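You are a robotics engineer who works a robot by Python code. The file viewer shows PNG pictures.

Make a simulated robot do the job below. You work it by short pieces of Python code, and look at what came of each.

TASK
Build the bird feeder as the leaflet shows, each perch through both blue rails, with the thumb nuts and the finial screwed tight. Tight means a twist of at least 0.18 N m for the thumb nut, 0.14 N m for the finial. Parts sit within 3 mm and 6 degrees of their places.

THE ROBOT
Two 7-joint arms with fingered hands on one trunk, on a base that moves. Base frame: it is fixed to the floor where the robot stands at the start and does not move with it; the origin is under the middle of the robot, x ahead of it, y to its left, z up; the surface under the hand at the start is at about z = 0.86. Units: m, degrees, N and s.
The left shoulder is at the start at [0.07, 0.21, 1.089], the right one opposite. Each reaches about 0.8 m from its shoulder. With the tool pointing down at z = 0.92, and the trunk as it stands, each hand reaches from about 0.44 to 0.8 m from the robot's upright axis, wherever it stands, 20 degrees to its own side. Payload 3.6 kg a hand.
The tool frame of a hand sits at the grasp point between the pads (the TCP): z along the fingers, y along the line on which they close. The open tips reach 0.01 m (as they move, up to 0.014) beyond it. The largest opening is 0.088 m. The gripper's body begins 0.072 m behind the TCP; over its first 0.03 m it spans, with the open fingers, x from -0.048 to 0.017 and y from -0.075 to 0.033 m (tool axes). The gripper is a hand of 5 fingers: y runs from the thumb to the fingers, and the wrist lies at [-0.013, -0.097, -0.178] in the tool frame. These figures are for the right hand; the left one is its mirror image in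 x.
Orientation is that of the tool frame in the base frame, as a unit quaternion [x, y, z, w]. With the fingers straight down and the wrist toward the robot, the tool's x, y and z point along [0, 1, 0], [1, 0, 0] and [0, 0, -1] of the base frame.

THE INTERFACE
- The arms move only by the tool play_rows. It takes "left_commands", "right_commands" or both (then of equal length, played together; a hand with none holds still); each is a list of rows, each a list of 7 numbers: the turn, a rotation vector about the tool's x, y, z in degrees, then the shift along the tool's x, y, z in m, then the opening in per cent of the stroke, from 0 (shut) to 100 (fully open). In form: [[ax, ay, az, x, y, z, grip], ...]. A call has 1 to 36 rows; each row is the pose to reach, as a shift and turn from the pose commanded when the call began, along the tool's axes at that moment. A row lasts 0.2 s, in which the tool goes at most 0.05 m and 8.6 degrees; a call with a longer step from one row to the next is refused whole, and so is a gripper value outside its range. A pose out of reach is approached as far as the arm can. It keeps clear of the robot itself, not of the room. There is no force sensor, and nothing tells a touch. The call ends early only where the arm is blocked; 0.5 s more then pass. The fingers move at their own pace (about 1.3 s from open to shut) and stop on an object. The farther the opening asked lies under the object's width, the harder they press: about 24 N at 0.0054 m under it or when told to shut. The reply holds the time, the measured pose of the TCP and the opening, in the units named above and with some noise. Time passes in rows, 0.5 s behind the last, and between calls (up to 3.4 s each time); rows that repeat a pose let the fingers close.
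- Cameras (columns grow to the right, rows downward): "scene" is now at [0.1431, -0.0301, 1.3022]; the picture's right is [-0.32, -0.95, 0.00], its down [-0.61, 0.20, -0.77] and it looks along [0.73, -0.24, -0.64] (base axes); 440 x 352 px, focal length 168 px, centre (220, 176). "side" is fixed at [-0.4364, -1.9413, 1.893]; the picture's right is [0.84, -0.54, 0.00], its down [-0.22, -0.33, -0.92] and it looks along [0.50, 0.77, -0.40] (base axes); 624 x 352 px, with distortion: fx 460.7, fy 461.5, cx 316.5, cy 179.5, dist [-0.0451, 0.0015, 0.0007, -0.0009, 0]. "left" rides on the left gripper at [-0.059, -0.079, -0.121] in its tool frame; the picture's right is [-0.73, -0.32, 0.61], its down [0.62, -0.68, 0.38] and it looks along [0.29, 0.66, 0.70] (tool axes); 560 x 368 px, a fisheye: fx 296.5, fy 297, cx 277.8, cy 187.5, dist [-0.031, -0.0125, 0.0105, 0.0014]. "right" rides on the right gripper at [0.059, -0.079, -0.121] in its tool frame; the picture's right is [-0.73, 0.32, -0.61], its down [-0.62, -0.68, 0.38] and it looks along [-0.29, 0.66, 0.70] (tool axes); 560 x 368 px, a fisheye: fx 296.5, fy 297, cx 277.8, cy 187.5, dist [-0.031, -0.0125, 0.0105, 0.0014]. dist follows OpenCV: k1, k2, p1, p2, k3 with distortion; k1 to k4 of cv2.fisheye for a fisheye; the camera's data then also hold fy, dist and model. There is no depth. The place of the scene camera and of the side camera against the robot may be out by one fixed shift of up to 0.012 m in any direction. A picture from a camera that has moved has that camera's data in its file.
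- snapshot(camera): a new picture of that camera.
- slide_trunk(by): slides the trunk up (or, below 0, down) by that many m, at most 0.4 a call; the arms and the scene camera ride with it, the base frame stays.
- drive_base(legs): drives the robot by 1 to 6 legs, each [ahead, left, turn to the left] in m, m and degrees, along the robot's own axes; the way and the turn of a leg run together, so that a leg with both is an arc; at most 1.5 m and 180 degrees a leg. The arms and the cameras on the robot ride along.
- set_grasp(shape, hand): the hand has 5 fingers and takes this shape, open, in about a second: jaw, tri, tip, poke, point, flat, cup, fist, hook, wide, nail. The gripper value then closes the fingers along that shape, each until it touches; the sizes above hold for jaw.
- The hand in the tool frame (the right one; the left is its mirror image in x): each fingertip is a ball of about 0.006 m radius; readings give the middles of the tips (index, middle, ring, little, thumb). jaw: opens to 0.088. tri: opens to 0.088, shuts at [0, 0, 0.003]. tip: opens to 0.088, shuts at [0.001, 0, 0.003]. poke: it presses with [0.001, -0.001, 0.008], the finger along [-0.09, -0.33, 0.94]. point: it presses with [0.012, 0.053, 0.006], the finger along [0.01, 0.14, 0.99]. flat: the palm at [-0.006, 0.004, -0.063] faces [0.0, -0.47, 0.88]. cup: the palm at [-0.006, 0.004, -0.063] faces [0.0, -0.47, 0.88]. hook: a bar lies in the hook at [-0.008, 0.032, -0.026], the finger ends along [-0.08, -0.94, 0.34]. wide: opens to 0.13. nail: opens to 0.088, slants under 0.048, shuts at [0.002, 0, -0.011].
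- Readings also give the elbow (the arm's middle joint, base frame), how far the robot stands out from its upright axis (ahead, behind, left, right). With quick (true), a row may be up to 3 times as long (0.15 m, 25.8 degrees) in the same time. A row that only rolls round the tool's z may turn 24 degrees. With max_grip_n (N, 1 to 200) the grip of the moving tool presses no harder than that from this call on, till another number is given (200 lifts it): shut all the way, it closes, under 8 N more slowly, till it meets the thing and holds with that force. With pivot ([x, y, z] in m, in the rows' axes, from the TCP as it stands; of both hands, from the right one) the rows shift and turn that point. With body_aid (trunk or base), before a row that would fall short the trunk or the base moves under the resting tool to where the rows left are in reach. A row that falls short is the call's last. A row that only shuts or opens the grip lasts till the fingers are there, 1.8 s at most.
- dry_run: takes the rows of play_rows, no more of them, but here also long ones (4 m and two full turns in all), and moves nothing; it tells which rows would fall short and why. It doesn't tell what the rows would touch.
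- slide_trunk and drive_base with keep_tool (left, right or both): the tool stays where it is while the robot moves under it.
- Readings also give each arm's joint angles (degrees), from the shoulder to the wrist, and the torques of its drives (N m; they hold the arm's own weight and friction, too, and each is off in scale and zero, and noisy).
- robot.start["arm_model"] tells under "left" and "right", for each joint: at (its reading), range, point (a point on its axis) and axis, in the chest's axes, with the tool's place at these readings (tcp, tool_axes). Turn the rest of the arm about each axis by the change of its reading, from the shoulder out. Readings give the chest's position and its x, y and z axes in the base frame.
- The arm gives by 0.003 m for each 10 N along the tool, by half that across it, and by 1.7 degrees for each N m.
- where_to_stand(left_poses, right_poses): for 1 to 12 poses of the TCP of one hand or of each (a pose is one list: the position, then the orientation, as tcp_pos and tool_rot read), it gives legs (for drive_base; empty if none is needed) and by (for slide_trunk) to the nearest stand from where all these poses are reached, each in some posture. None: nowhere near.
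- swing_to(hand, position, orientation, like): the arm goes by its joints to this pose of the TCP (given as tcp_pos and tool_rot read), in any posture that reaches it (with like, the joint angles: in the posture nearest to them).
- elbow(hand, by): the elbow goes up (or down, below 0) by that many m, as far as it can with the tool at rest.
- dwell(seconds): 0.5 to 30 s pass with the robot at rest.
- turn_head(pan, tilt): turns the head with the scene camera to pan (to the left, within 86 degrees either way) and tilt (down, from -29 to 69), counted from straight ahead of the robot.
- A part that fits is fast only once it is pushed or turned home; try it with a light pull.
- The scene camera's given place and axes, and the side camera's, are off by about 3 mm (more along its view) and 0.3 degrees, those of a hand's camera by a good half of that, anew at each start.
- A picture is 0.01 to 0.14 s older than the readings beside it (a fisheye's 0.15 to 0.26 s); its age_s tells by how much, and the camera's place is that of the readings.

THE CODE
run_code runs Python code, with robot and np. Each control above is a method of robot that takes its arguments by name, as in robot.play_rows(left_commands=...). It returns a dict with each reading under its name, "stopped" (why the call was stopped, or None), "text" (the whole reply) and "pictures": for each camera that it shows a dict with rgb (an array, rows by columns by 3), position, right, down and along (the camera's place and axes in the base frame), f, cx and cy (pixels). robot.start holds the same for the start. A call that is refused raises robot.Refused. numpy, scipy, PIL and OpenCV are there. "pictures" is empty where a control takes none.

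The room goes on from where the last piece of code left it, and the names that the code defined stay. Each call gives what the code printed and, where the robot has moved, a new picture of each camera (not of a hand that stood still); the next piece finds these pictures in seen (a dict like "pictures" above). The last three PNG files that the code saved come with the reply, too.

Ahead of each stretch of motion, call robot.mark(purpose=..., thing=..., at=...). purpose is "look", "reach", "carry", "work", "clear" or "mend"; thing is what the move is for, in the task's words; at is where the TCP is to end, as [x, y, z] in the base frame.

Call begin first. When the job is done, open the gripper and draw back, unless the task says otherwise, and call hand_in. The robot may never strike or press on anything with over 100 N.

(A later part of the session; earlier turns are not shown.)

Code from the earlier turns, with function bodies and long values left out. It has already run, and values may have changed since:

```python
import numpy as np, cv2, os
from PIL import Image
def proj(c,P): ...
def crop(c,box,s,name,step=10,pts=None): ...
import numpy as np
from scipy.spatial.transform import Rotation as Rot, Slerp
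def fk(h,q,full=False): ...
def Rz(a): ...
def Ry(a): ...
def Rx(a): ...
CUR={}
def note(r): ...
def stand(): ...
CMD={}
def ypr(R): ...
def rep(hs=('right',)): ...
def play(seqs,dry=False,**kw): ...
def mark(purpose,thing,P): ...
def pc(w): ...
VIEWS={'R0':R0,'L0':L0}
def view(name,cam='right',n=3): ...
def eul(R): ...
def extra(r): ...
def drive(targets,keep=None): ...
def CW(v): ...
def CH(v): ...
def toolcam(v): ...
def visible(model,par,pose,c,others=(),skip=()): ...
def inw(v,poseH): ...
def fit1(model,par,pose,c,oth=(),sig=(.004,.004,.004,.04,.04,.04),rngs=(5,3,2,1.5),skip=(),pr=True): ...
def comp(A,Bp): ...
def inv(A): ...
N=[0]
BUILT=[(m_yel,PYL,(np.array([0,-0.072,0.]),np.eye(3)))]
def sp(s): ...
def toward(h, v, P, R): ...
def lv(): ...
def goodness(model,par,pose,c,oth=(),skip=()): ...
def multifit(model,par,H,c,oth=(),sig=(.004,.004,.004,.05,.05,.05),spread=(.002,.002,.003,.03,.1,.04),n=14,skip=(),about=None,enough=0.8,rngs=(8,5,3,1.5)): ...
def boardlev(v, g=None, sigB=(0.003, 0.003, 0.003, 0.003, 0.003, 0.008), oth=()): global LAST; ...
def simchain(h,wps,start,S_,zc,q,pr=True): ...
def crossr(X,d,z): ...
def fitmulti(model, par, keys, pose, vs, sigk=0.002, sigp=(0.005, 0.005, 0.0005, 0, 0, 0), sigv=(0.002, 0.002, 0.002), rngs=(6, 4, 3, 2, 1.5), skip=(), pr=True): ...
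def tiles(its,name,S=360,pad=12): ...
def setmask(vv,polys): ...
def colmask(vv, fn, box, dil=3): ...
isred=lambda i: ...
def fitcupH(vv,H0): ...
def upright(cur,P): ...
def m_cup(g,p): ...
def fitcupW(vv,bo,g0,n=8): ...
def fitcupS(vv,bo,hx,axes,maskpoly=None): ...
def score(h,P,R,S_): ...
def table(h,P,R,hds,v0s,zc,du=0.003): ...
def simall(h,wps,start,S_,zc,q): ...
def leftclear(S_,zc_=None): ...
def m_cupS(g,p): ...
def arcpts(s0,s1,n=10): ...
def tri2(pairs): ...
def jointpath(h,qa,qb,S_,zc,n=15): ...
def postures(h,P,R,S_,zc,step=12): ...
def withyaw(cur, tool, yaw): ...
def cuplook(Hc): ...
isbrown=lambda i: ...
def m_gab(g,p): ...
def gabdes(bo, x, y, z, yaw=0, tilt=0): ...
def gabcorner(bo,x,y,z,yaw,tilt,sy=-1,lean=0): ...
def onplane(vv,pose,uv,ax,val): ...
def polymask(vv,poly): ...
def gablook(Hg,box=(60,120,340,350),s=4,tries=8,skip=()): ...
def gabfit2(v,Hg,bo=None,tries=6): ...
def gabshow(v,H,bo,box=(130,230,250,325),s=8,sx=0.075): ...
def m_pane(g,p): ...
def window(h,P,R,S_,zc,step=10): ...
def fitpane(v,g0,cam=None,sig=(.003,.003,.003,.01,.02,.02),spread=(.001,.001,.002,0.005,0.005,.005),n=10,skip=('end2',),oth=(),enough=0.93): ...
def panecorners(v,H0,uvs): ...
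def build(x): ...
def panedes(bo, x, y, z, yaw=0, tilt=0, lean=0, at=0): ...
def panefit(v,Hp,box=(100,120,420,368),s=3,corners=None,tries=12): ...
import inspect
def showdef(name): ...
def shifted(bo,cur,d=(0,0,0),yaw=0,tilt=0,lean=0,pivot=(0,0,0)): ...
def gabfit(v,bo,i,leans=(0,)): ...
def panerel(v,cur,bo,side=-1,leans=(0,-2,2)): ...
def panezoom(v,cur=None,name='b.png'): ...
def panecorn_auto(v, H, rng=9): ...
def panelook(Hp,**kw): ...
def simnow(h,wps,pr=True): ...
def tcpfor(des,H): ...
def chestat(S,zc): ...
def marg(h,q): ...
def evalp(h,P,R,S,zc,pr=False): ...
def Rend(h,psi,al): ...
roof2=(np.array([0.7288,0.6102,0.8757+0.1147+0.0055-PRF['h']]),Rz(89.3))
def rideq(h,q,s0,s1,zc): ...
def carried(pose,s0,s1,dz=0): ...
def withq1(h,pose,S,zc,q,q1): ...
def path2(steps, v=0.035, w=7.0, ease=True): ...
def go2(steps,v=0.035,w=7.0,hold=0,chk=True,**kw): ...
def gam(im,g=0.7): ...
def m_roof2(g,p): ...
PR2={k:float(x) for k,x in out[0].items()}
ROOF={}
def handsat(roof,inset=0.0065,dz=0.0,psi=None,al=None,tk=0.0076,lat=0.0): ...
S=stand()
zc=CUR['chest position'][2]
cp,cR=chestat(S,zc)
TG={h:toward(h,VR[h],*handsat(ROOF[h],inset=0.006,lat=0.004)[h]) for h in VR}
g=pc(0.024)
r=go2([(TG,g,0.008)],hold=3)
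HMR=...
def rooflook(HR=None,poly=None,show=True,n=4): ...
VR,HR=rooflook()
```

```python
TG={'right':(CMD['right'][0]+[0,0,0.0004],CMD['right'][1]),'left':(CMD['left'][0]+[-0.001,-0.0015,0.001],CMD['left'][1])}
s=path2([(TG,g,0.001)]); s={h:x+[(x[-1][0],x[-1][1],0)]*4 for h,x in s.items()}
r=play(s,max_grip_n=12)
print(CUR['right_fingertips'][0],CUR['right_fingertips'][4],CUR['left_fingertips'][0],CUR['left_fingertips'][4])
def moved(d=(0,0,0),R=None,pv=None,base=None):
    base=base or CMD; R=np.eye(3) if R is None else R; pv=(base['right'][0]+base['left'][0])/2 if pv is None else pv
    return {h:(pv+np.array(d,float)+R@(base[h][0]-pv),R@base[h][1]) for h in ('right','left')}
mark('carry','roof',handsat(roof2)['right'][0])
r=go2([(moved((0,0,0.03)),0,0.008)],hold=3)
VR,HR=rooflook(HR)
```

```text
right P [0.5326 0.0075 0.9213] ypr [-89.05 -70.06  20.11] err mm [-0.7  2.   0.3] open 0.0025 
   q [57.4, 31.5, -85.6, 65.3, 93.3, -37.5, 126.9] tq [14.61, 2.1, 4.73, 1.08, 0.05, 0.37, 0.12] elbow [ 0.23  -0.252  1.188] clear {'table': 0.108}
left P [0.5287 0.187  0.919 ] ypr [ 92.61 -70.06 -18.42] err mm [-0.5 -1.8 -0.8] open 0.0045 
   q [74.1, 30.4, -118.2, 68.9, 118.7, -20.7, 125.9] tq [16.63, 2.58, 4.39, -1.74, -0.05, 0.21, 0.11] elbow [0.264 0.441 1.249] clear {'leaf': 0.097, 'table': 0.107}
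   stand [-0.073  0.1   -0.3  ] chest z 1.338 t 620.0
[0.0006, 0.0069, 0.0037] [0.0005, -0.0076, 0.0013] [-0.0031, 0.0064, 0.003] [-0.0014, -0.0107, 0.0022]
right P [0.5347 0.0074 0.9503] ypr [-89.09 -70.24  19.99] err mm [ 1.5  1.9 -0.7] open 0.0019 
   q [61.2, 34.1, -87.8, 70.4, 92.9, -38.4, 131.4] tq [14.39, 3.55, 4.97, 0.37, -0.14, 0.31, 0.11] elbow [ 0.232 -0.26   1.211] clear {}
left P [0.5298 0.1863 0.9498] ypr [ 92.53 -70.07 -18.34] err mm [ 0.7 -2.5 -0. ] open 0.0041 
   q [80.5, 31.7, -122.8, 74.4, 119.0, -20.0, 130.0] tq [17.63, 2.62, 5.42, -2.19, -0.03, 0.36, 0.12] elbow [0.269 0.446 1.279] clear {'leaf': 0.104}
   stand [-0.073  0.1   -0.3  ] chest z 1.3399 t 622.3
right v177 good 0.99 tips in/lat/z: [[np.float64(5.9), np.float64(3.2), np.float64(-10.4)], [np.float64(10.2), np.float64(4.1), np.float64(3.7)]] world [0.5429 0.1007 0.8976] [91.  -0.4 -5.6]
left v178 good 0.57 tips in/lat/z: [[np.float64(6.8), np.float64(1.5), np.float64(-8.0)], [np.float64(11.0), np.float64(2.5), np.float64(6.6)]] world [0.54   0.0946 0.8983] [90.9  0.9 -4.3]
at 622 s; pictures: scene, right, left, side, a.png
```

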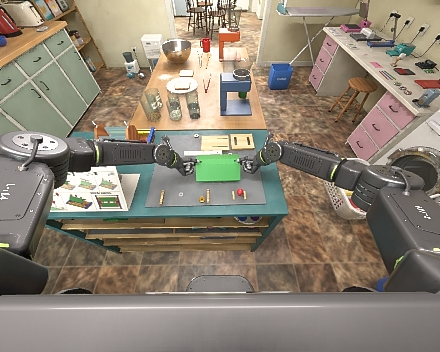

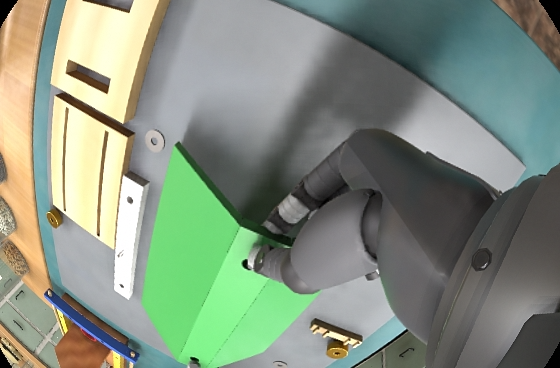

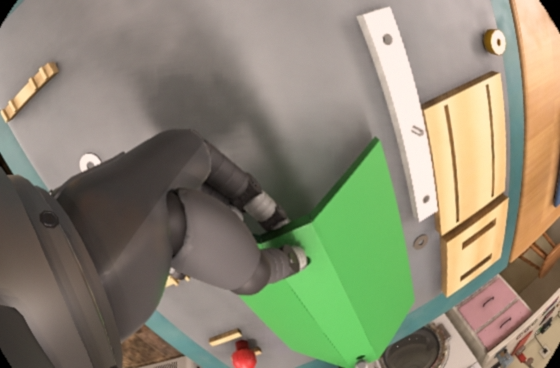

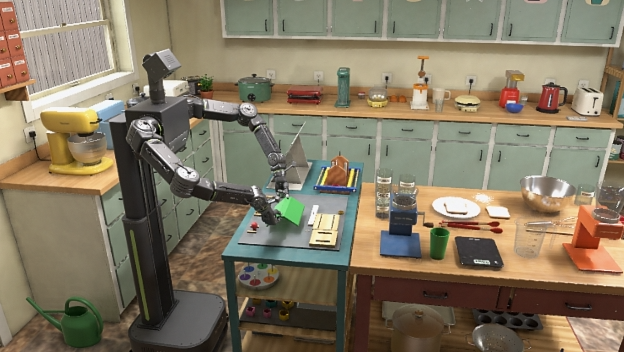

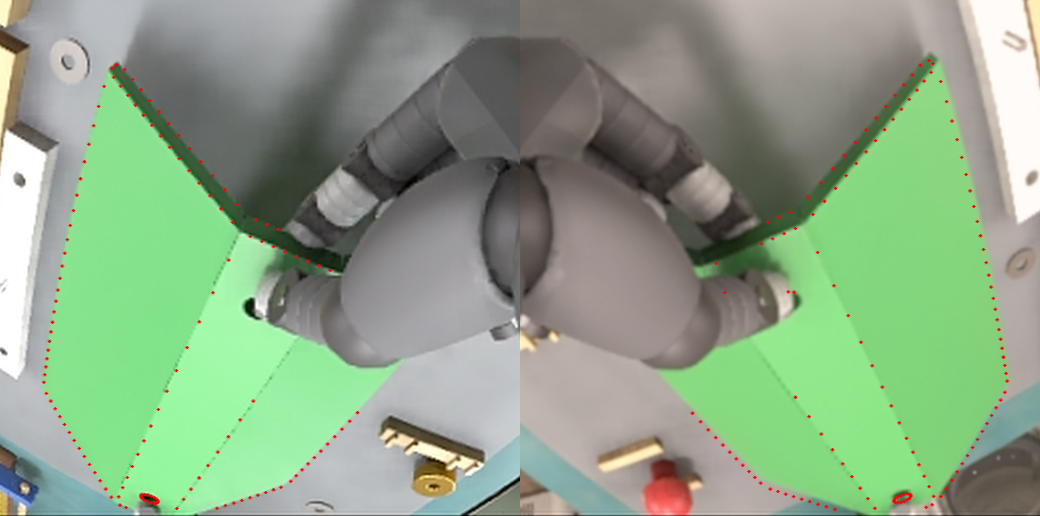

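```python
HMR=[(243,256),(250,243),(262,241),(284,245),(296,238),(262,229),(259,218),(300,160),(345,122),(560,120),(560,368),(420,368),(420,340),(385,300),(378,287),(362,287),(345,286),(322,294),(305,298),(288,292),(272,284),(256,277),(244,272)]
HR['left']=comp(inv(toolcam(VR['left'])),inw(VR['right'],HR['right']))
VR,HR=rooflook(HR,n=8)
cur=inw(VR['right'],HR['right'])
rdg=lambda pose:pose[0]+pose[1]@[0,0,PR2['h']]
S1=stand(); S2=np.array([0.066,0.62,0])
pv=rdg(cur); print(pv)
Rfix=Rz(89.3-0.3)@cur[1].T
tgt=np.array([0.729-(S2[0]-S1[0]),0.6102-(S2[1]-S1[1]),1.105])
TGc=moved(tgt-pv,Rfix,pv); TGm=moved((0.01,-0.003,0.06),Rot.from_rotvec(0.4*Rot.from_matrix(Rfix).as_rotvec()).as_matrix(),pv)
for h in ('right','left'):
    wps=[(TGm[h][0],TGm[h][1],0),(TGc[h][0],TGc[h][1],0)]; simnow(h,wps); q=simall(h,wps,CMD[h],S1,zc,np.array(CUR[h+'_joint angles']))[0]
    print('  ride',rideq(h,q,S1,S2,zc))
    st2=carried(TGc[h],S1,S2); simchain(h,[(st2[0]-[0,0,0.065],st2[1],0),(st2[0]-[0,0,0.108],st2[1],0)],st2,S2,zc,q)
```

```text
right v179 good 0.99 tips in/lat/z: [[np.float64(6.0), np.float64(3.1), np.float64(-10.5)], [np.float64(10.3), np.float64(4.1), np.float64(3.6)]] world [0.5429 0.1006 0.8976] [91.  -0.4 -5.6]
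left v180 good 0.99 tips in/lat/z: [[np.float64(9.1), np.float64(1.7), np.float64(-10.4)], [np.float64(13.0), np.float64(2.3), np.float64(4.3)]] world [0.5411 0.0978 0.8991] [91.1 -0.2 -5.5]
[0.53755336 0.10015193 0.95205785]
     [0.542 0.003 1.011] [-97. -70.  13.] [ 68.  36. -87.  73.  95. -46. 136.] [35, 0.169, 'table', 0.0]
     [ 0.582 -0.004  1.105] [-106.  -69.    4.] [ 78.  32. -83.  65. 101. -61. 135.] [20, 0.233, 'table', 0.0]
  ride (np.float64(0.1378233385635949), 'leaf')
     [0.722 0.519 1.04 ] [-106.  -69.    4.] [ 72.  29. -84.  59. 101. -56. 130.] [23, 0.111, 'leaf', 0.0]
     [0.722 0.519 0.997] [-106.  -69.    4.] [ 67.  26. -84.  52. 102. -53. 124.] [27, 0.089, 'leaf', 0.0]
     [0.54  0.186 1.01 ] [ 98. -70. -12.] [  86.   32. -120.   74.  122.  -30.  130.] [26, 0.107, 'leaf', 0.0]
     [0.584 0.179 1.103] [106. -69.  -3.] [  93.   28. -114.   63.  129.  -48.  127.] [29, 0.122, 'leaf', 0.0]
  ride (np.float64(0.06107150169224258), 'leaf')
     [0.723 0.703 1.038] [106. -69.  -3.] [  85.   25. -113.   56.  130.  -44.  121.] [33, 0.079, 'leaf', 0.0]
     [0.723 0.703 0.995] [106. -69.  -3.] [  79.   22. -111.   49.  131.  -44.  116.] [33, 0.046, 'leaf', 0.0]
at 622 s; pictures: a.png
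```

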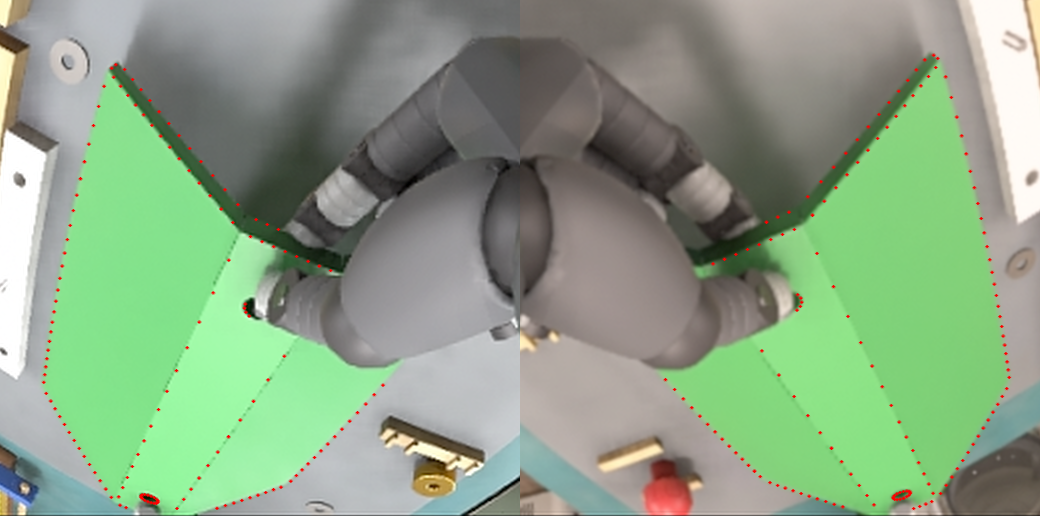

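```python
r=go2([(TGm,0,0.02),(TGc,0,0.02)],w=2,hold=0)
r=drive([(S2[0],S2[1],S2[2])])
VR,HR=rooflook(HR,n=8)
```

```text
right P [ 0.5814 -0.003   1.1048] ypr [-106.    -69.13    3.97] err mm [-0.7  1.2 -0.3] open 0.0017 
   q [77.2, 33.9, -82.9, 69.2, 99.9, -60.0, 137.6] tq [16.47, 2.6, 5.48, -0.23, -0.32, 0.17, 0.21] elbow [ 0.26  -0.261  1.285] clear {}
left P [0.5845 0.1791 1.1038] ypr [105.94 -69.27  -2.38] err mm [ 0.5 -0.   0.9] open 0.0031 
   q [93.9, 29.8, -114.3, 67.2, 127.6, -46.2, 129.5] tq [18.88, 1.83, 5.89, -3.72, -0.16, 0.16, 0.11] elbow [0.286 0.439 1.347] clear {}
   stand [-0.073  0.1   -0.3  ] chest z 1.341 t 625.3
left P [0.7276 0.7018 1.1051] ypr [105.67 -69.43  -2.33] err mm [0. 0. 0.] open 0.0026 
   q [94.0, 29.9, -114.3, 67.4, 127.5, -46.1, 129.6] tq [20.45, 1.7, 6.13, -2.68, -0.1, 0.36, 0.16] elbow [0.427 0.962 1.348] clear {}
right P [0.723  0.5222 1.1053] ypr [-106.27  -69.      4.04] err mm [0. 0. 0.] open 0.0017 
   q [77.3, 33.8, -82.8, 69.1, 99.9, -60.1, 137.6] tq [16.9, 2.68, 5.36, 0.08, -0.21, 0.14, 0.17] elbow [0.4   0.264 1.286] clear {}
   stand [ 0.068  0.627 -0.7  ] chest z 1.3417 t 629.0
right v181 good 0.77 tips in/lat/z: [[np.float64(10.2), np.float64(3.1), np.float64(-15.1)], [np.float64(14.8), np.float64(3.7), np.float64(-0.2)]] world [0.7255 0.6095 1.0573] [88.4  0.9  6.7]
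left v182 good 0.41 tips in/lat/z: [[np.float64(11.6), np.float64(2.0), np.float64(-13.2)], [np.float64(15.3), np.float64(-1.5), np.float64(1.4)]] world [0.7328 0.615  1.0552] [89.8 -0.5 -0.5]
at 629 s; pictures: scene, right, left, side, a.png
```

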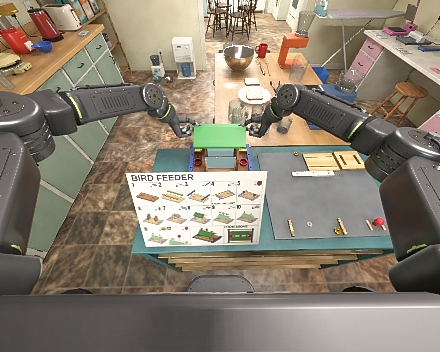

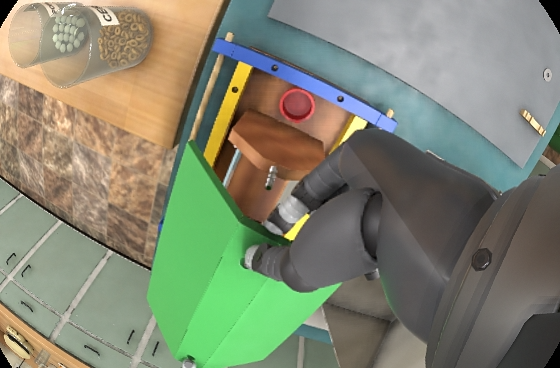

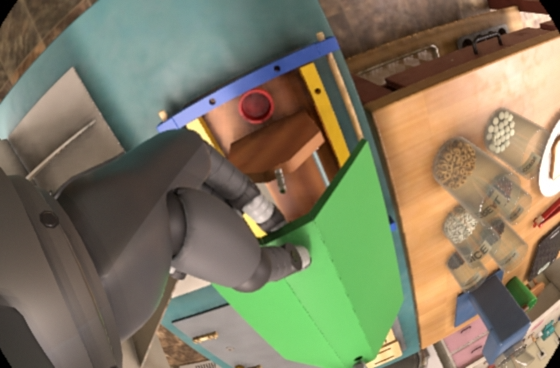

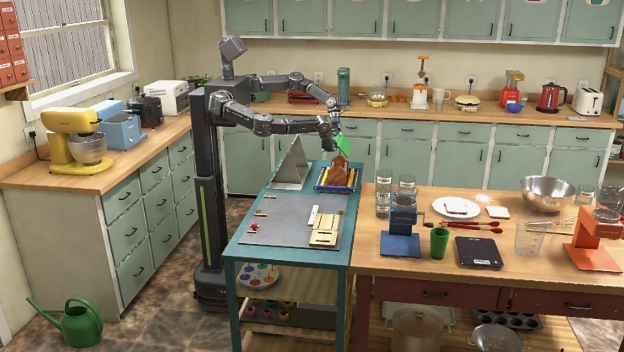

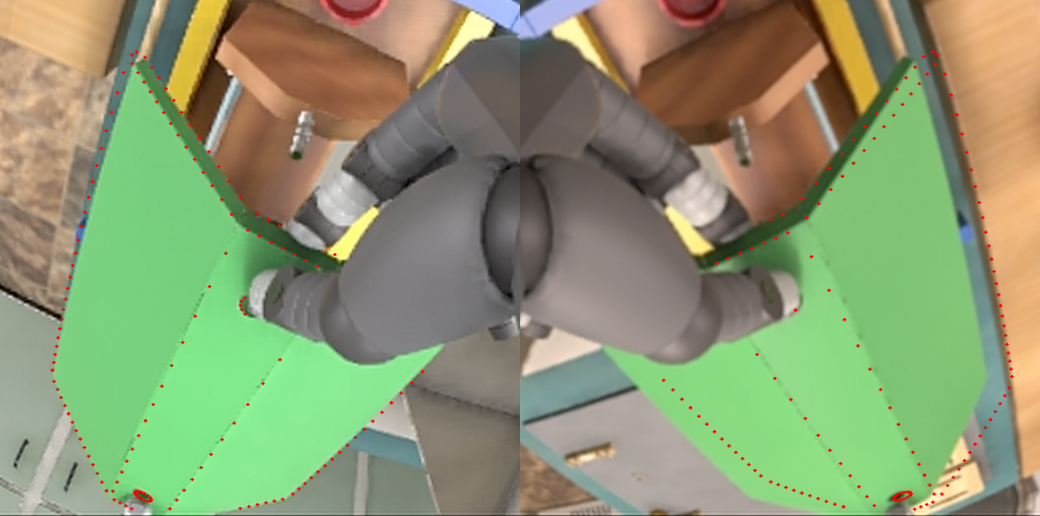

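```python
def rollabout(H,deg):
    pv=H[0]+H[1]@[0,0,PR2['h']-0.004]; R=H[1]@Rx(deg); return (pv-R@[0,0,PR2['h']-0.004],R)
def rooffit(k,H0,rolls=(0,3,-3,6,-6,9,-9,12,-12)):
    best=None
    for dr in rolls:
        H_=fit1(m_roof2,PR2,rollabout(H0,dr),CH(k),sig=(.003,.003,.003,.04,.04,.04),rngs=(5,3,2,1.5,1.5),pr=False); gd=goodness(m_roof2,PR2,H_,CH(k),[])
        if best is None or gd>best[1]: best=(H_,gd)
        if gd>0.94: break
    return best
def rooflook(HR,new=True,VR=None,poly=None):
    VR=dict(VR or {}); out={}; ims=[]; poly=poly or HMR; res={}
    for h in ('right','left'):
        if new:
            N[0]+=1; k=lv(); view(k,h,4); VR[h]=k
        k=VR[h]
        polymask(k,poly if h=='right' else [(550.5-x,y) if x<500 else (0,y) for x,y in poly])
        H_,gd=rooffit(k,HR[h]); out[h]=H_; tp=[(inv(H_)[0]+inv(H_)[1]@np.array(VIEWS[k]['tips'][i])) for i in (0,4)]
        W=inw(k,H_)
        print(h,k,'good %.2f'%gd,'tips in/lat/z:',[[float(round((PR2['a']-abs(p[0]))*1000,1)),float(round(p[1]*1000,1)),float(round((p[2]-PR2['h'])*1000,1))] for p in tp],'ridge',rdg(W).round(4),eul(W[1]).round(1))
        box=(130,20,400,368) if h=='right' else (150,20,420,368); s=2
        im=gam(crop(VIEWS[k],box,s,None,500),0.8).copy(); uv,nr,V=visible(m_roof2,PR2,H_,CH(k))
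        for q_ in uv[V]: cv2.circle(im,(int((q_[0]+.5-box[0])*s*8),int((q_[1]+.5-box[1])*s*8)),8,(255,0,0),-1,cv2.LINE_AA,3)
        ims.append(im)
    Image.fromarray(np.concatenate(ims,1)).save('a.png'); return VR,out
H179={'right':None}
HRp={h:rollabout(comp(inv(toolcam(VR[h])),(np.array([0.728,0.612,1.1085-PR2['h']]),Rz(88.6))),8) for h in VR}
VR,HR=rooflook(HRp,False,VR)
```

```text
right v181 good 0.90 tips in/lat/z: [[6.1, 3.0, -11.0], [10.9, 3.7, 3.9]] ridge [0.732  0.614  1.1087] [88.2  0.   7.6]
left v182 good 0.93 tips in/lat/z: [[9.3, 2.8, -11.1], [13.0, 1.4, 3.7]] ridge [0.732  0.6122 1.108 ] [88.   0.   7.9]
at 629 s; pictures: a.png
```

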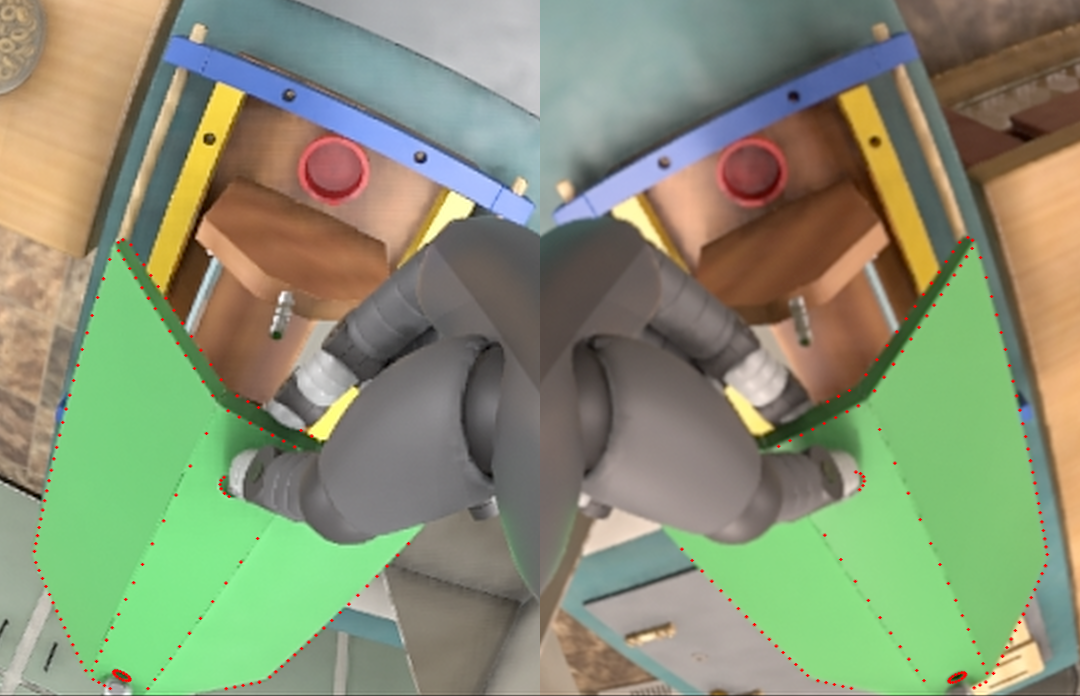

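```python
print(VIEWS[VR['right']].keys(), VIEWS[VR['right']]['mask'].dtype if 'mask' in VIEWS[VR['right']] else None, VIEWS[VR['right']]['mask'].mean() if 'mask' in VIEWS[VR['right']] else None)
showdef('visible'); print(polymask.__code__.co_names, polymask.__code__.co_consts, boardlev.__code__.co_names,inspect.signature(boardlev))
```

```text
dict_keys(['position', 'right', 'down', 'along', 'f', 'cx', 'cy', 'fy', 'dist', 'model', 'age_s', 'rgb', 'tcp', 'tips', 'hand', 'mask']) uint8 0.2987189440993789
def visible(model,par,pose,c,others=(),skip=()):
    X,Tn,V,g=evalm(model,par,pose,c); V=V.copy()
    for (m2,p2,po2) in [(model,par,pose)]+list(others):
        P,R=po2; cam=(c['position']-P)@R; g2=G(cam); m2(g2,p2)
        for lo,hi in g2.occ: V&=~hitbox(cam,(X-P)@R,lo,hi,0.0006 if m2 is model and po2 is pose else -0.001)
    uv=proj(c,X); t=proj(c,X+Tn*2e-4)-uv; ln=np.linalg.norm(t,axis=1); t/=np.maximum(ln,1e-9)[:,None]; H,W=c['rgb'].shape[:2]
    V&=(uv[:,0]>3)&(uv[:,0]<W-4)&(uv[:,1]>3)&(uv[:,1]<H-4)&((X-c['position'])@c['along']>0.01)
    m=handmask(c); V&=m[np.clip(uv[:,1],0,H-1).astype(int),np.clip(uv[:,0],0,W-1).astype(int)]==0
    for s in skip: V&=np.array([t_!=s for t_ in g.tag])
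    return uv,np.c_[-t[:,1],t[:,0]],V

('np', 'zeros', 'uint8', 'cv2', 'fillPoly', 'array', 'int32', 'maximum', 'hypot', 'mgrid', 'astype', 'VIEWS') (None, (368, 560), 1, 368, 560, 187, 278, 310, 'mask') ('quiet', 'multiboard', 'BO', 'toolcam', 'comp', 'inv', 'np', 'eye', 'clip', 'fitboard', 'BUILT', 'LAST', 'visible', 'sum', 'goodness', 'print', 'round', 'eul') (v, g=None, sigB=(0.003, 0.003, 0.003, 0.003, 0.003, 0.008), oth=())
at 629 s; pictures: none, as the robot has not moved
```

```python
BO=(np.array([0.7289,0.6106,0.8757]),Rz(89.3))
def roofmask(k,H):
    a,f,w,h,e=[PR2[x] for x in ('a','f','w','h','e')]; m=np.zeros((368,560),np.uint8)
    prof=[(-w,0),(-w,e),(-f,h),(f,h),(w,e),(w,0),(f,h-PR2['tf']),(-f,h-PR2['tf']),(-w,0)]
    for (y0,z0),(y1,z1) in zip(prof[:-1],prof[1:]):
        t=np.linspace(0,1,12)[:,None]; c=[np.array(p) for p in ((-a,y0,z0),(a,y0,z0),(a,y1,z1),(-a,y1,z1),(-a,y0,z0))]
        X=np.concatenate([p+(q-p)*t for p,q in zip(c[:-1],c[1:])]); uv=proj(CH(k),X@H[1].T+H[0]); cv2.fillPoly(m,[uv.round().astype(np.int32)],1)
    return cv2.dilate(m,np.ones((7,7),np.uint8))
def studfit(k,gp):
    # stud alone: silhouette lines and the tip
    def m_st(g,p):
        g.cur='sil'; g.sil((0,0,0.119),(0,0,0.148),0.003,10); g.cur='top'; g.circle((0,0,0.150),0.0021,n=10)
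    return fit1(m_st,{},gp,CW(k),sig=(.001,.001,.0005,.003,.003,0),rngs=(2,1.5,1.5),pr=False)
def roofrel(VR,HR,gab=True):
    res={}; ims=[]
    for h,i,sx in (('right',6,-1),('left',7,1)):
        k=VR[h]; m0=VIEWS[k]['mask'].copy(); VIEWS[k]['mask']=np.maximum(m0,roofmask(k,HR[h]))
        b=boardlev(k); W=inw(k,HR[h]); gd,gp=gabfit(k,b,i,(0,)); rr=comp(inv(b),gp)
        tip=rr[0]+rr[1]@[0,0,0.150]; rel=comp(inv(b),W)
        holes=[rel[0]+rel[1]@[s_*0.075,0,PR2['h']-PR2['tf']] for s_ in (-1,1)]
        print('  ',h,'gable good %.2f'%gd,'stud tip',(tip*1000).round(1),'holes(under)',(holes[0]*1000).round(1),(holes[1]*1000).round(1),'ypr',eul(rel[1]).round(1))
        res[h]=dict(bo=b,W=W,tip=tip,hole=holes[0 if sx<0 else 1],holes=holes,rel=rel)
        box=(170,30,400,300) if h=='right' else (150,30,380,300); s=2.5
        im=gam(crop(VIEWS[k],box,3,None,500),0.8).copy(); s=3
        for mo,pa,po,col in [(m_gab,BUILT[i][1],gp,(0,255,255))]+[(m_,p_,comp(b,q_),(255,255,255)) for j,(m_,p_,q_) in enumerate(BUILT) if j<6]:
            uv,nr,V=visible(mo,pa,po,CW(k))
            for q_ in uv[V]: cv2.circle(im,(int((q_[0]+.5-box[0])*s*8),int((q_[1]+.5-box[1])*s*8)),7,col,-1,cv2.LINE_AA,3)
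        ims.append(im); VIEWS[k]['mask']=m0
    Image.fromarray(np.concatenate(ims,1)).save('b.png'); return res
res=roofrel(VR,HR)
```

```text
board [0.73   0.6116 0.8786] [89.34 -0.06 -0.03] good 0.92 n 337
   right gable good 0.88 stud tip [-75.2  -0.3 148.7] holes(under) [-72.3   0.5 222.9] [ 77.6  -2.6 222.7] ypr [-1.2  0.1  7.7]
   board [0.7301 0.61   0.8779] [89.47  0.05  0.  ] good 0.81 n 343
   left gable good 0.81 stud tip [ 75.3  -0.6 148.7] holes(under) [-72.9   1.1 222.7] [ 77.1  -2.7 222.8] ypr [-1.5 -0.   7.9]
at 629 s; pictures: b.png
```

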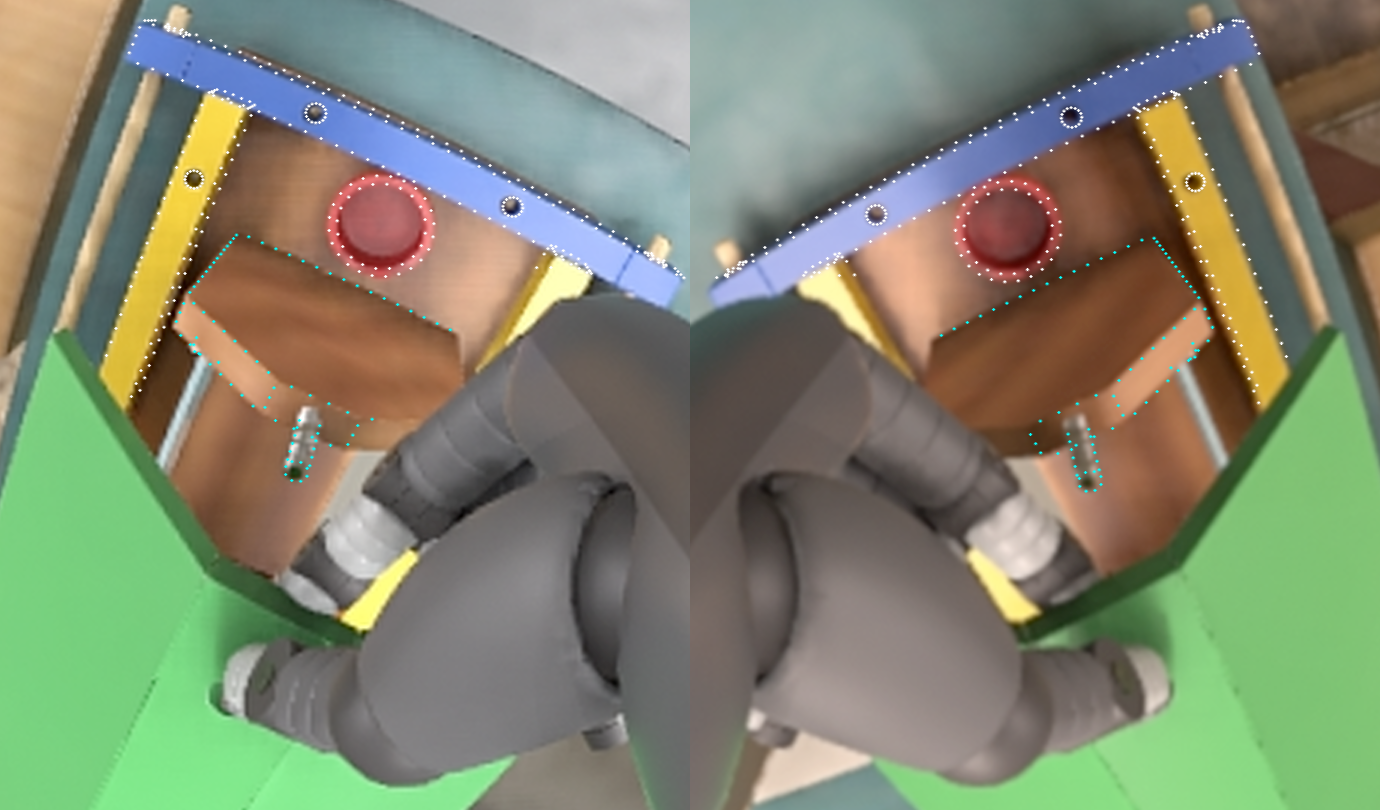

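```python
STUD=np.array([[-0.0752,-0.0009,0.1487],[0.0753,-0.0005,0.1487]])
def roofmove(res,dz=(0,0),dy=(0,0),dx=0,droll=0,base=None):
    b=res['right']['bo']; h0=res['right']['hole']*0.7+res['left']['holes'][0]*0.3; h1=res['left']['hole']*0.7+res['right']['holes'][1]*0.3
    t0=STUD[0]+[dx,dy[0],dz[0]]; t1=STUD[1]+[dx,dy[1],dz[1]]
    a=(h1-h0)/np.linalg.norm(h1-h0); c=(t1-t0)/np.linalg.norm(t1-t0); R=Rx(droll)@Rot.from_rotvec(np.cross(a,c)).as_matrix()
    base=base or CMD; mid=(base['right'][0]+base['left'][0])/2
    # the holes' middle, placed relative to the commanded hands
    off=b[1]@((h0+h1)/2)+b[0]-(toolcam(VR['right'])[0]+toolcam(VR['left'])[0])/2
    return moved(b[1]@((t0+t1)/2-(h0+h1)/2),b[1]@R@b[1].T,mid+off,base)
T1=roofmove(res,(0.035,0.035),droll=-5); T2=roofmove(res,(0.008,0.008),droll=-5)
for h in T2: print(h,T2[h][0].round(4),ypr(T2[h][1]).round(1)); simnow(h,[(T2[h][0],T2[h][1],0),(T2[h][0]-[0,0,0.042],T2[h][1],0)])
r=go2([(T1,0,0.01),(T2,0,0.007)],w=1.5,hold=4)
VR,HR=rooflook(HR); res=roofrel(VR,HR)
```

```text
right [0.7247 0.5197 1.0388] [-91.7 -69.7  18.1]
     [0.725 0.52  1.039] [-92. -70.  18.] [ 70.  30. -83.  61.  99. -51. 127.] [25, 0.105, 'leaf', 0.0001]
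     [0.725 0.52  0.997] [-92. -70.  18.] [ 66.  27. -82.  55. 100. -49. 122.] [31, 0.084, 'leaf', 0.0]
left [0.7248 0.6994 1.0385] [ 93.6 -70.4 -16.7]
     [0.725 0.699 1.038] [ 94. -70. -17.] [  85.   27. -115.   63.  125.  -36.  126.] [32, 0.076, 'leaf', 0.0]
     [0.725 0.699 0.996] [ 94. -70. -17.] [  79.   25. -113.   57.  126.  -35.  120.] [33, 0.044, 'leaf', 0.0]
right P [0.7252 0.5182 1.0395] ypr [-92.22 -69.44  17.87] err mm [ 0.5 -1.5  0.7] open 0.0016 
   q [69.6, 32.7, -82.5, 66.1, 96.2, -51.0, 130.8] tq [16.47, 1.31, 5.07, 1.32, 0.09, 0.41, 0.05] elbow [0.394 0.272 1.251] clear {'leaf': 0.11}
left P [0.7249 0.6976 1.0372] ypr [ 93.49 -70.49 -16.82] err mm [ 0.1 -1.9 -1.3] open 0.0031 
   q [86.1, 29.5, -114.8, 67.7, 122.1, -34.2, 128.8] tq [19.85, 0.49, 6.7, -1.56, 0.13, 0.43, 0.09] elbow [0.424 0.958 1.31 ] clear {'leaf': 0.078}
   stand [ 0.068  0.627 -0.7  ] chest z 1.3418 t 631.8
right v183 good 0.93 tips in/lat/z: [[6.3, 2.9, -10.4], [9.8, 3.5, 4.3]] ridge [0.7302 0.61   1.0412] [89.5  0.3  3.5]
left v184 good 0.91 tips in/lat/z: [[10.1, 2.6, -12.2], [14.4, 3.7, 1.6]] ridge [0.7299 0.6098 1.0441] [89.5 -0.1  3.5]
   board [0.7294 0.6094 0.8777] [89.18 -0.04 -0.02] good 0.95 n 236
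   right gable good 0.92 stud tip [-74.8   0.3 148.7] holes(under) [-74.3  -0.8 156.5] [ 75.7   0.1 155.6] ypr [0.3 0.3 3.5]
   board [0.7287 0.6078 0.8789] [89.27 -0.08  0.06] good 0.90 n 250
   left gable good 0.82 stud tip [ 74.8  -0.3 148.7] holes(under) [-72.8  -0.9 157.8] [ 77.2  -0.3 157.9] ypr [ 0.2 -0.   3.4]
at 632 s; pictures: scene, right, left, side, a.png, b.png
```

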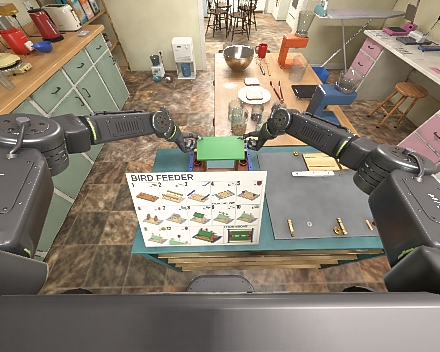

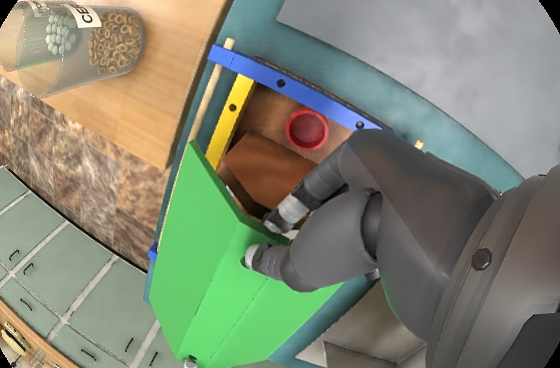

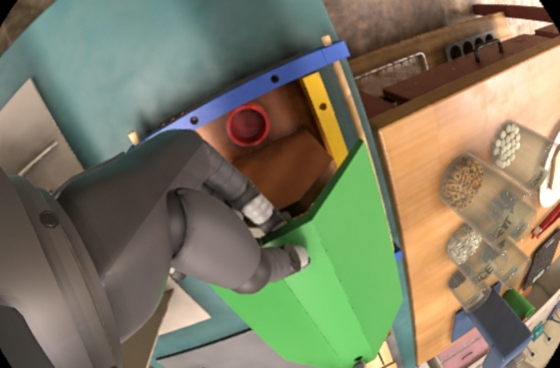

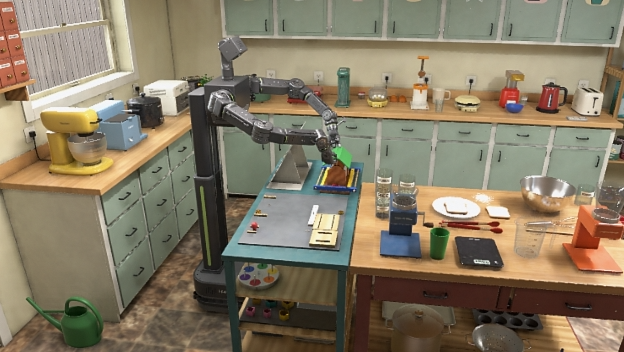

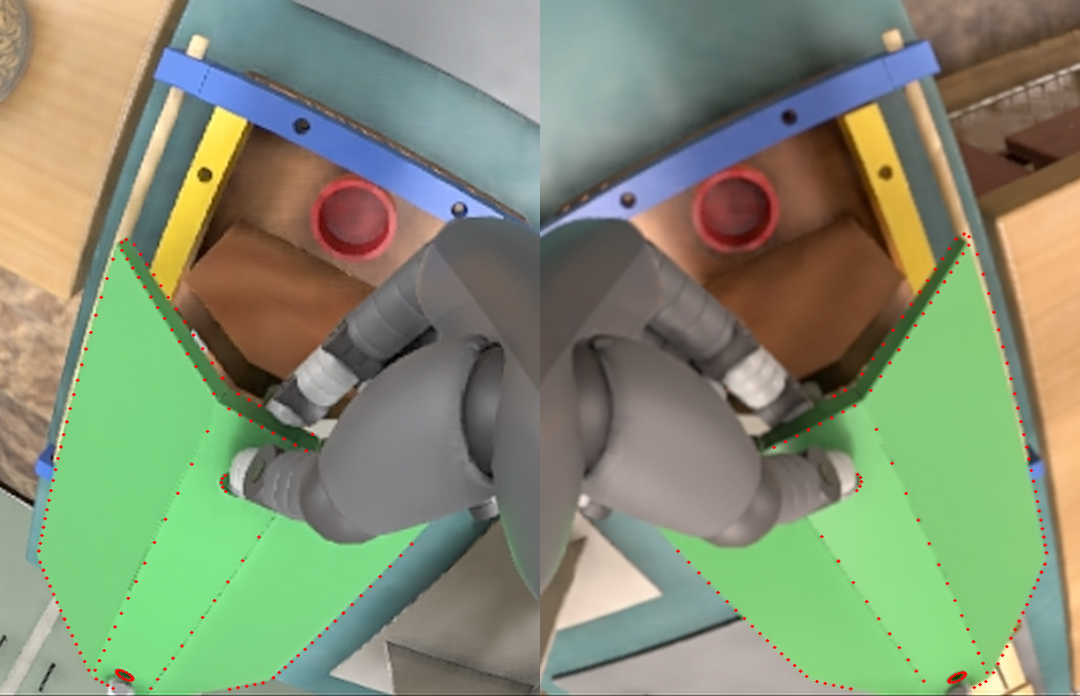

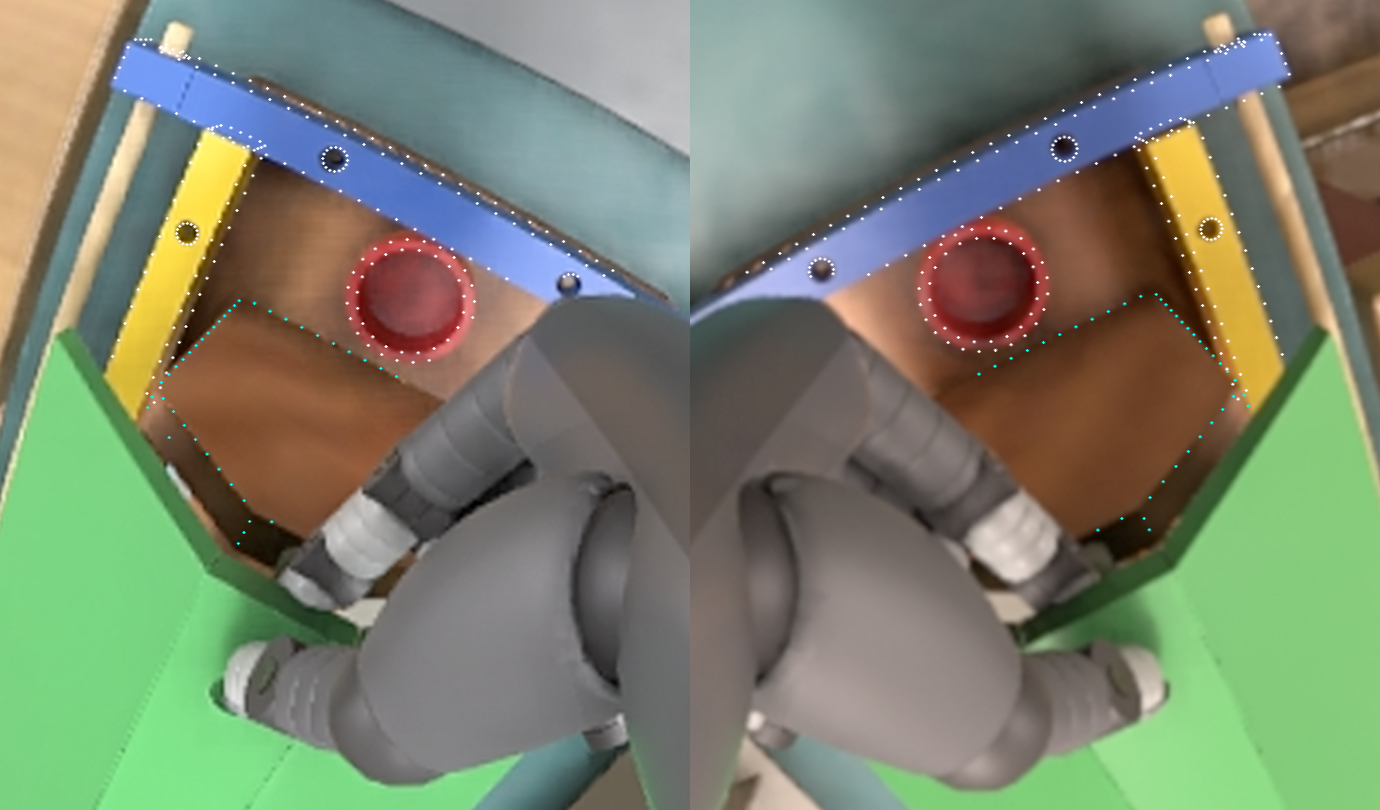

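```python
b=res['right']['bo']; mid=(CMD['right'][0]+CMD['left'][0])/2; pv=mid+[0.004,0,-0.004]
Rr=b[1]@Rx(-2.5)@Rz(-0.1)@b[1].T
T1=moved(b[1]@[-0.0007,-0.0002,-0.004],Rr,pv); T2=moved(b[1]@[-0.0007,-0.0002,-0.0135],Rr,pv)
r=go2([(T1,0,0.002),(T2,0,0.002)],w=1.0,hold=4)
VR,HR=rooflook(HR); res=roofrel(VR,HR)
```

```text
right P [0.724  0.5163 1.0261] ypr [-85.27 -69.77  24.55] err mm [-0.5 -2.8  0.9] open 0.0026 
   q [67.5, 33.0, -82.2, 66.4, 95.0, -47.7, 129.0] tq [16.08, 1.7, 5.13, 1.04, 0.1, 0.34, 0.08] elbow [0.39  0.269 1.24 ] clear {'leaf': 0.1}
left P [0.7253 0.6982 1.0237] ypr [ 86.79 -70.52 -23.67] err mm [ 0.3 -0.5 -1.1] open 0.0028 
   q [84.3, 29.5, -115.0, 67.9, 120.4, -30.5, 128.2] tq [18.87, 0.81, 6.45, -1.73, 0.06, 0.27, 0.06] elbow [0.422 0.96  1.302] clear {'leaf': 0.065}
   stand [ 0.068  0.627 -0.7  ] chest z 1.3418 t 634.7
right v185 good 0.95 tips in/lat/z: [[6.5, 3.2, -10.5], [10.6, 3.7, 4.6]] ridge [0.7293 0.6107 1.0289] [89.4  0.5 -8.5]
left v186 good 0.98 tips in/lat/z: [[8.0, 2.3, -10.2], [12.4, 1.6, 4.0]] ridge [0.7283 0.6077 1.0291] [89.5  0.6 -8.1]
   board [0.7308 0.6111 0.8772] [89.2   0.08 -0.03] good 0.93 n 214
   right gable good 0.83 stud tip [-75.2  -0.3 148.7] holes(under) [-75.7  -0.  144.8] [ 74.3   0.5 143.8] ypr [ 0.2  0.4 -8.5]
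   board [0.7292 0.6078 0.8784] [89.39 -0.    0.07] good 0.87 n 225
   left gable good 0.85 stud tip [ 74.9  -0.3 148.7] holes(under) [-75.2  -0.1 144.2] [ 74.8   0.2 142.5] ypr [ 0.1  0.6 -8.2]
at 635 s; pictures: scene, right, left, side, a.png, b.png
```

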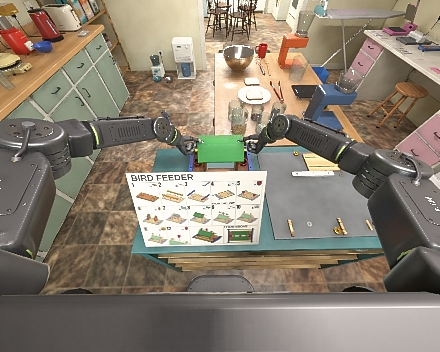

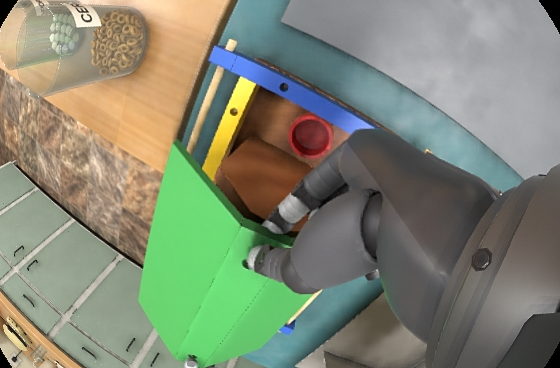

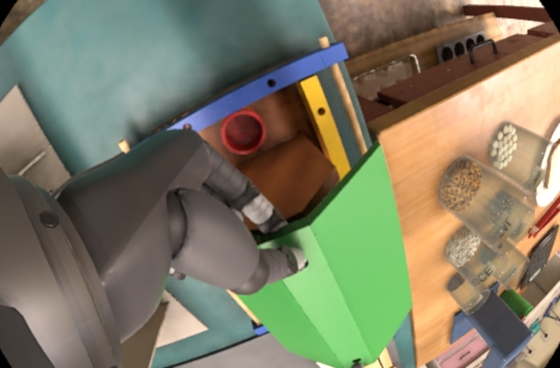

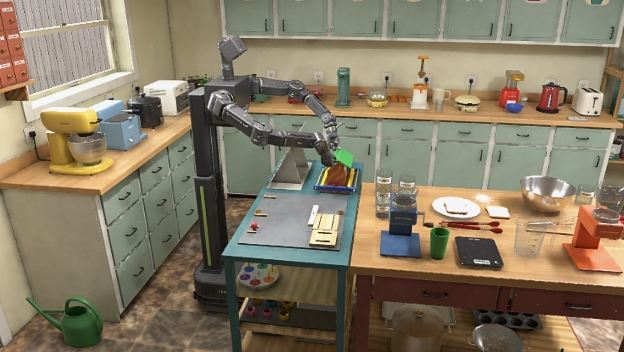

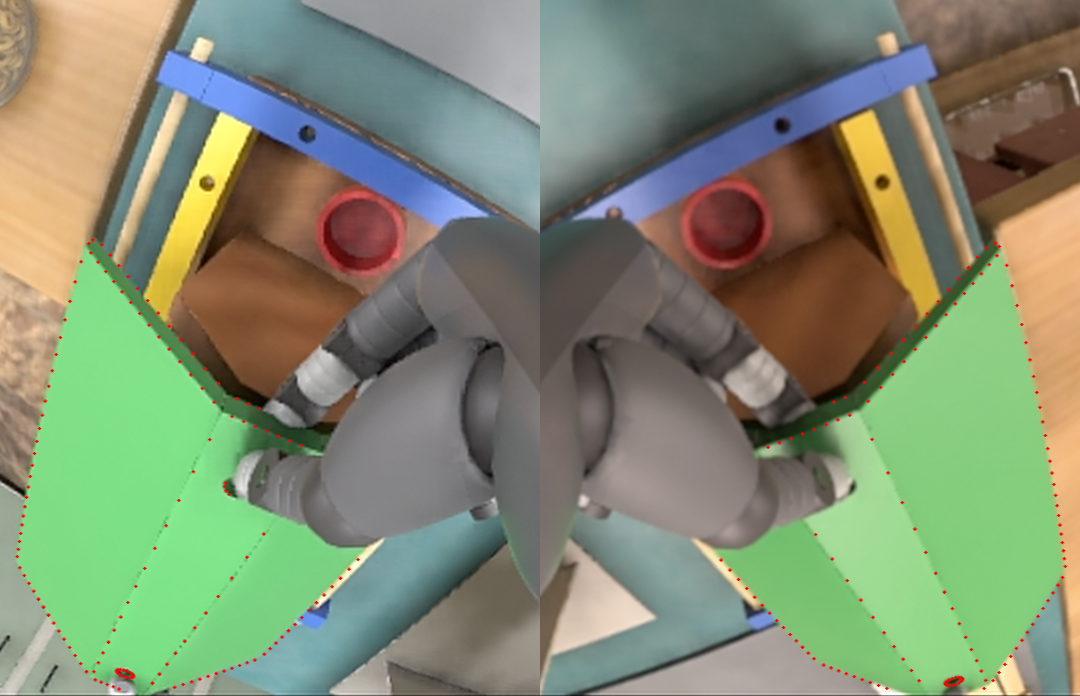

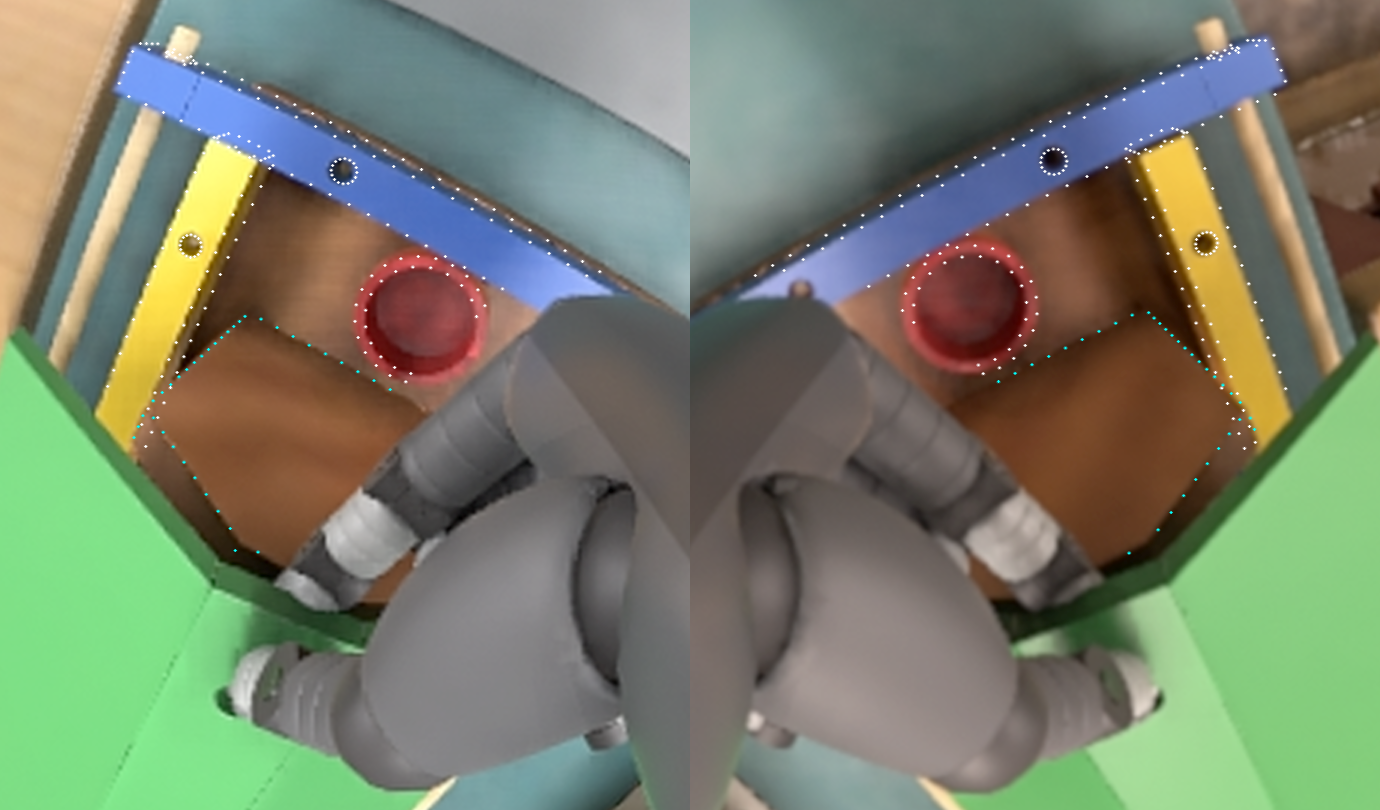

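```python
b=res['right']['bo']; mid=(CMD['right'][0]+CMD['left'][0])/2; pv=mid+[0.004,0,-0.002]
Rr=b[1]@Rx(4)@Ry(-0.3)@b[1].T
T2=moved(b[1]@[0.0003,-0.0004,-0.012],Rr,pv)
r=go2([(T2,0,0.002)],w=1.0,hold=4)
VR,HR=rooflook(HR); res=roofrel(VR,HR)
```

```text
right P [0.7239 0.5164 1.0134] ypr [-95.61 -69.61  13.95] err mm [-1.2 -2.9  0.5] open 0.0025 
   q [66.9, 30.5, -81.5, 61.2, 97.5, -50.9, 126.7] tq [16.19, 0.87, 5.23, 1.35, 0.23, 0.35, 0.11] elbow [0.395 0.284 1.236] clear {'leaf': 0.098}
left P [0.7267 0.6978 1.0108] ypr [ 96.56 -70.01 -13.38] err mm [ 1.1 -1.2 -2.8] open 0.0021 
   q [82.4, 27.7, -113.2, 63.3, 122.5, -35.2, 126.2] tq [19.29, -0.07, 6.59, -1.3, 0.09, 0.39, 0.05] elbow [0.427 0.949 1.295] clear {'leaf': 0.062}
   stand [ 0.068  0.627 -0.7  ] chest z 1.3418 t 637.5
right v187 good 0.96 tips in/lat/z: [[6.6, 3.4, -10.2], [10.3, 4.2, 4.2]] ridge [0.7311 0.6103 1.0155] [89.7  0.1 -1.1]
left v188 good 0.93 tips in/lat/z: [[7.9, 2.4, -10.2], [13.6, 2.4, 3.9]] ridge [0.7309 0.6088 1.0169] [89.9  0.1 -0.8]
   board [0.7308 0.6108 0.8778] [89.17 -0.06 -0.01] good 0.93 n 207
   right gable good 0.96 stud tip [-75.2  -0.  148.7] holes(under) [-75.3  -1.1 130.4] [ 74.7   0.2 130. ] ypr [ 0.5  0.2 -1.1]
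   board [0.7306 0.6093 0.8781] [89.36 -0.04  0.02] good 0.89 n 219
   left gable good 0.77 stud tip [ 75.2   0.8 148.7] holes(under) [-75.4  -1.  131.6] [ 74.6   0.3 131.2] ypr [ 0.5  0.1 -0.9]
at 638 s; pictures: scene, right, left, side, a.png, b.png
```

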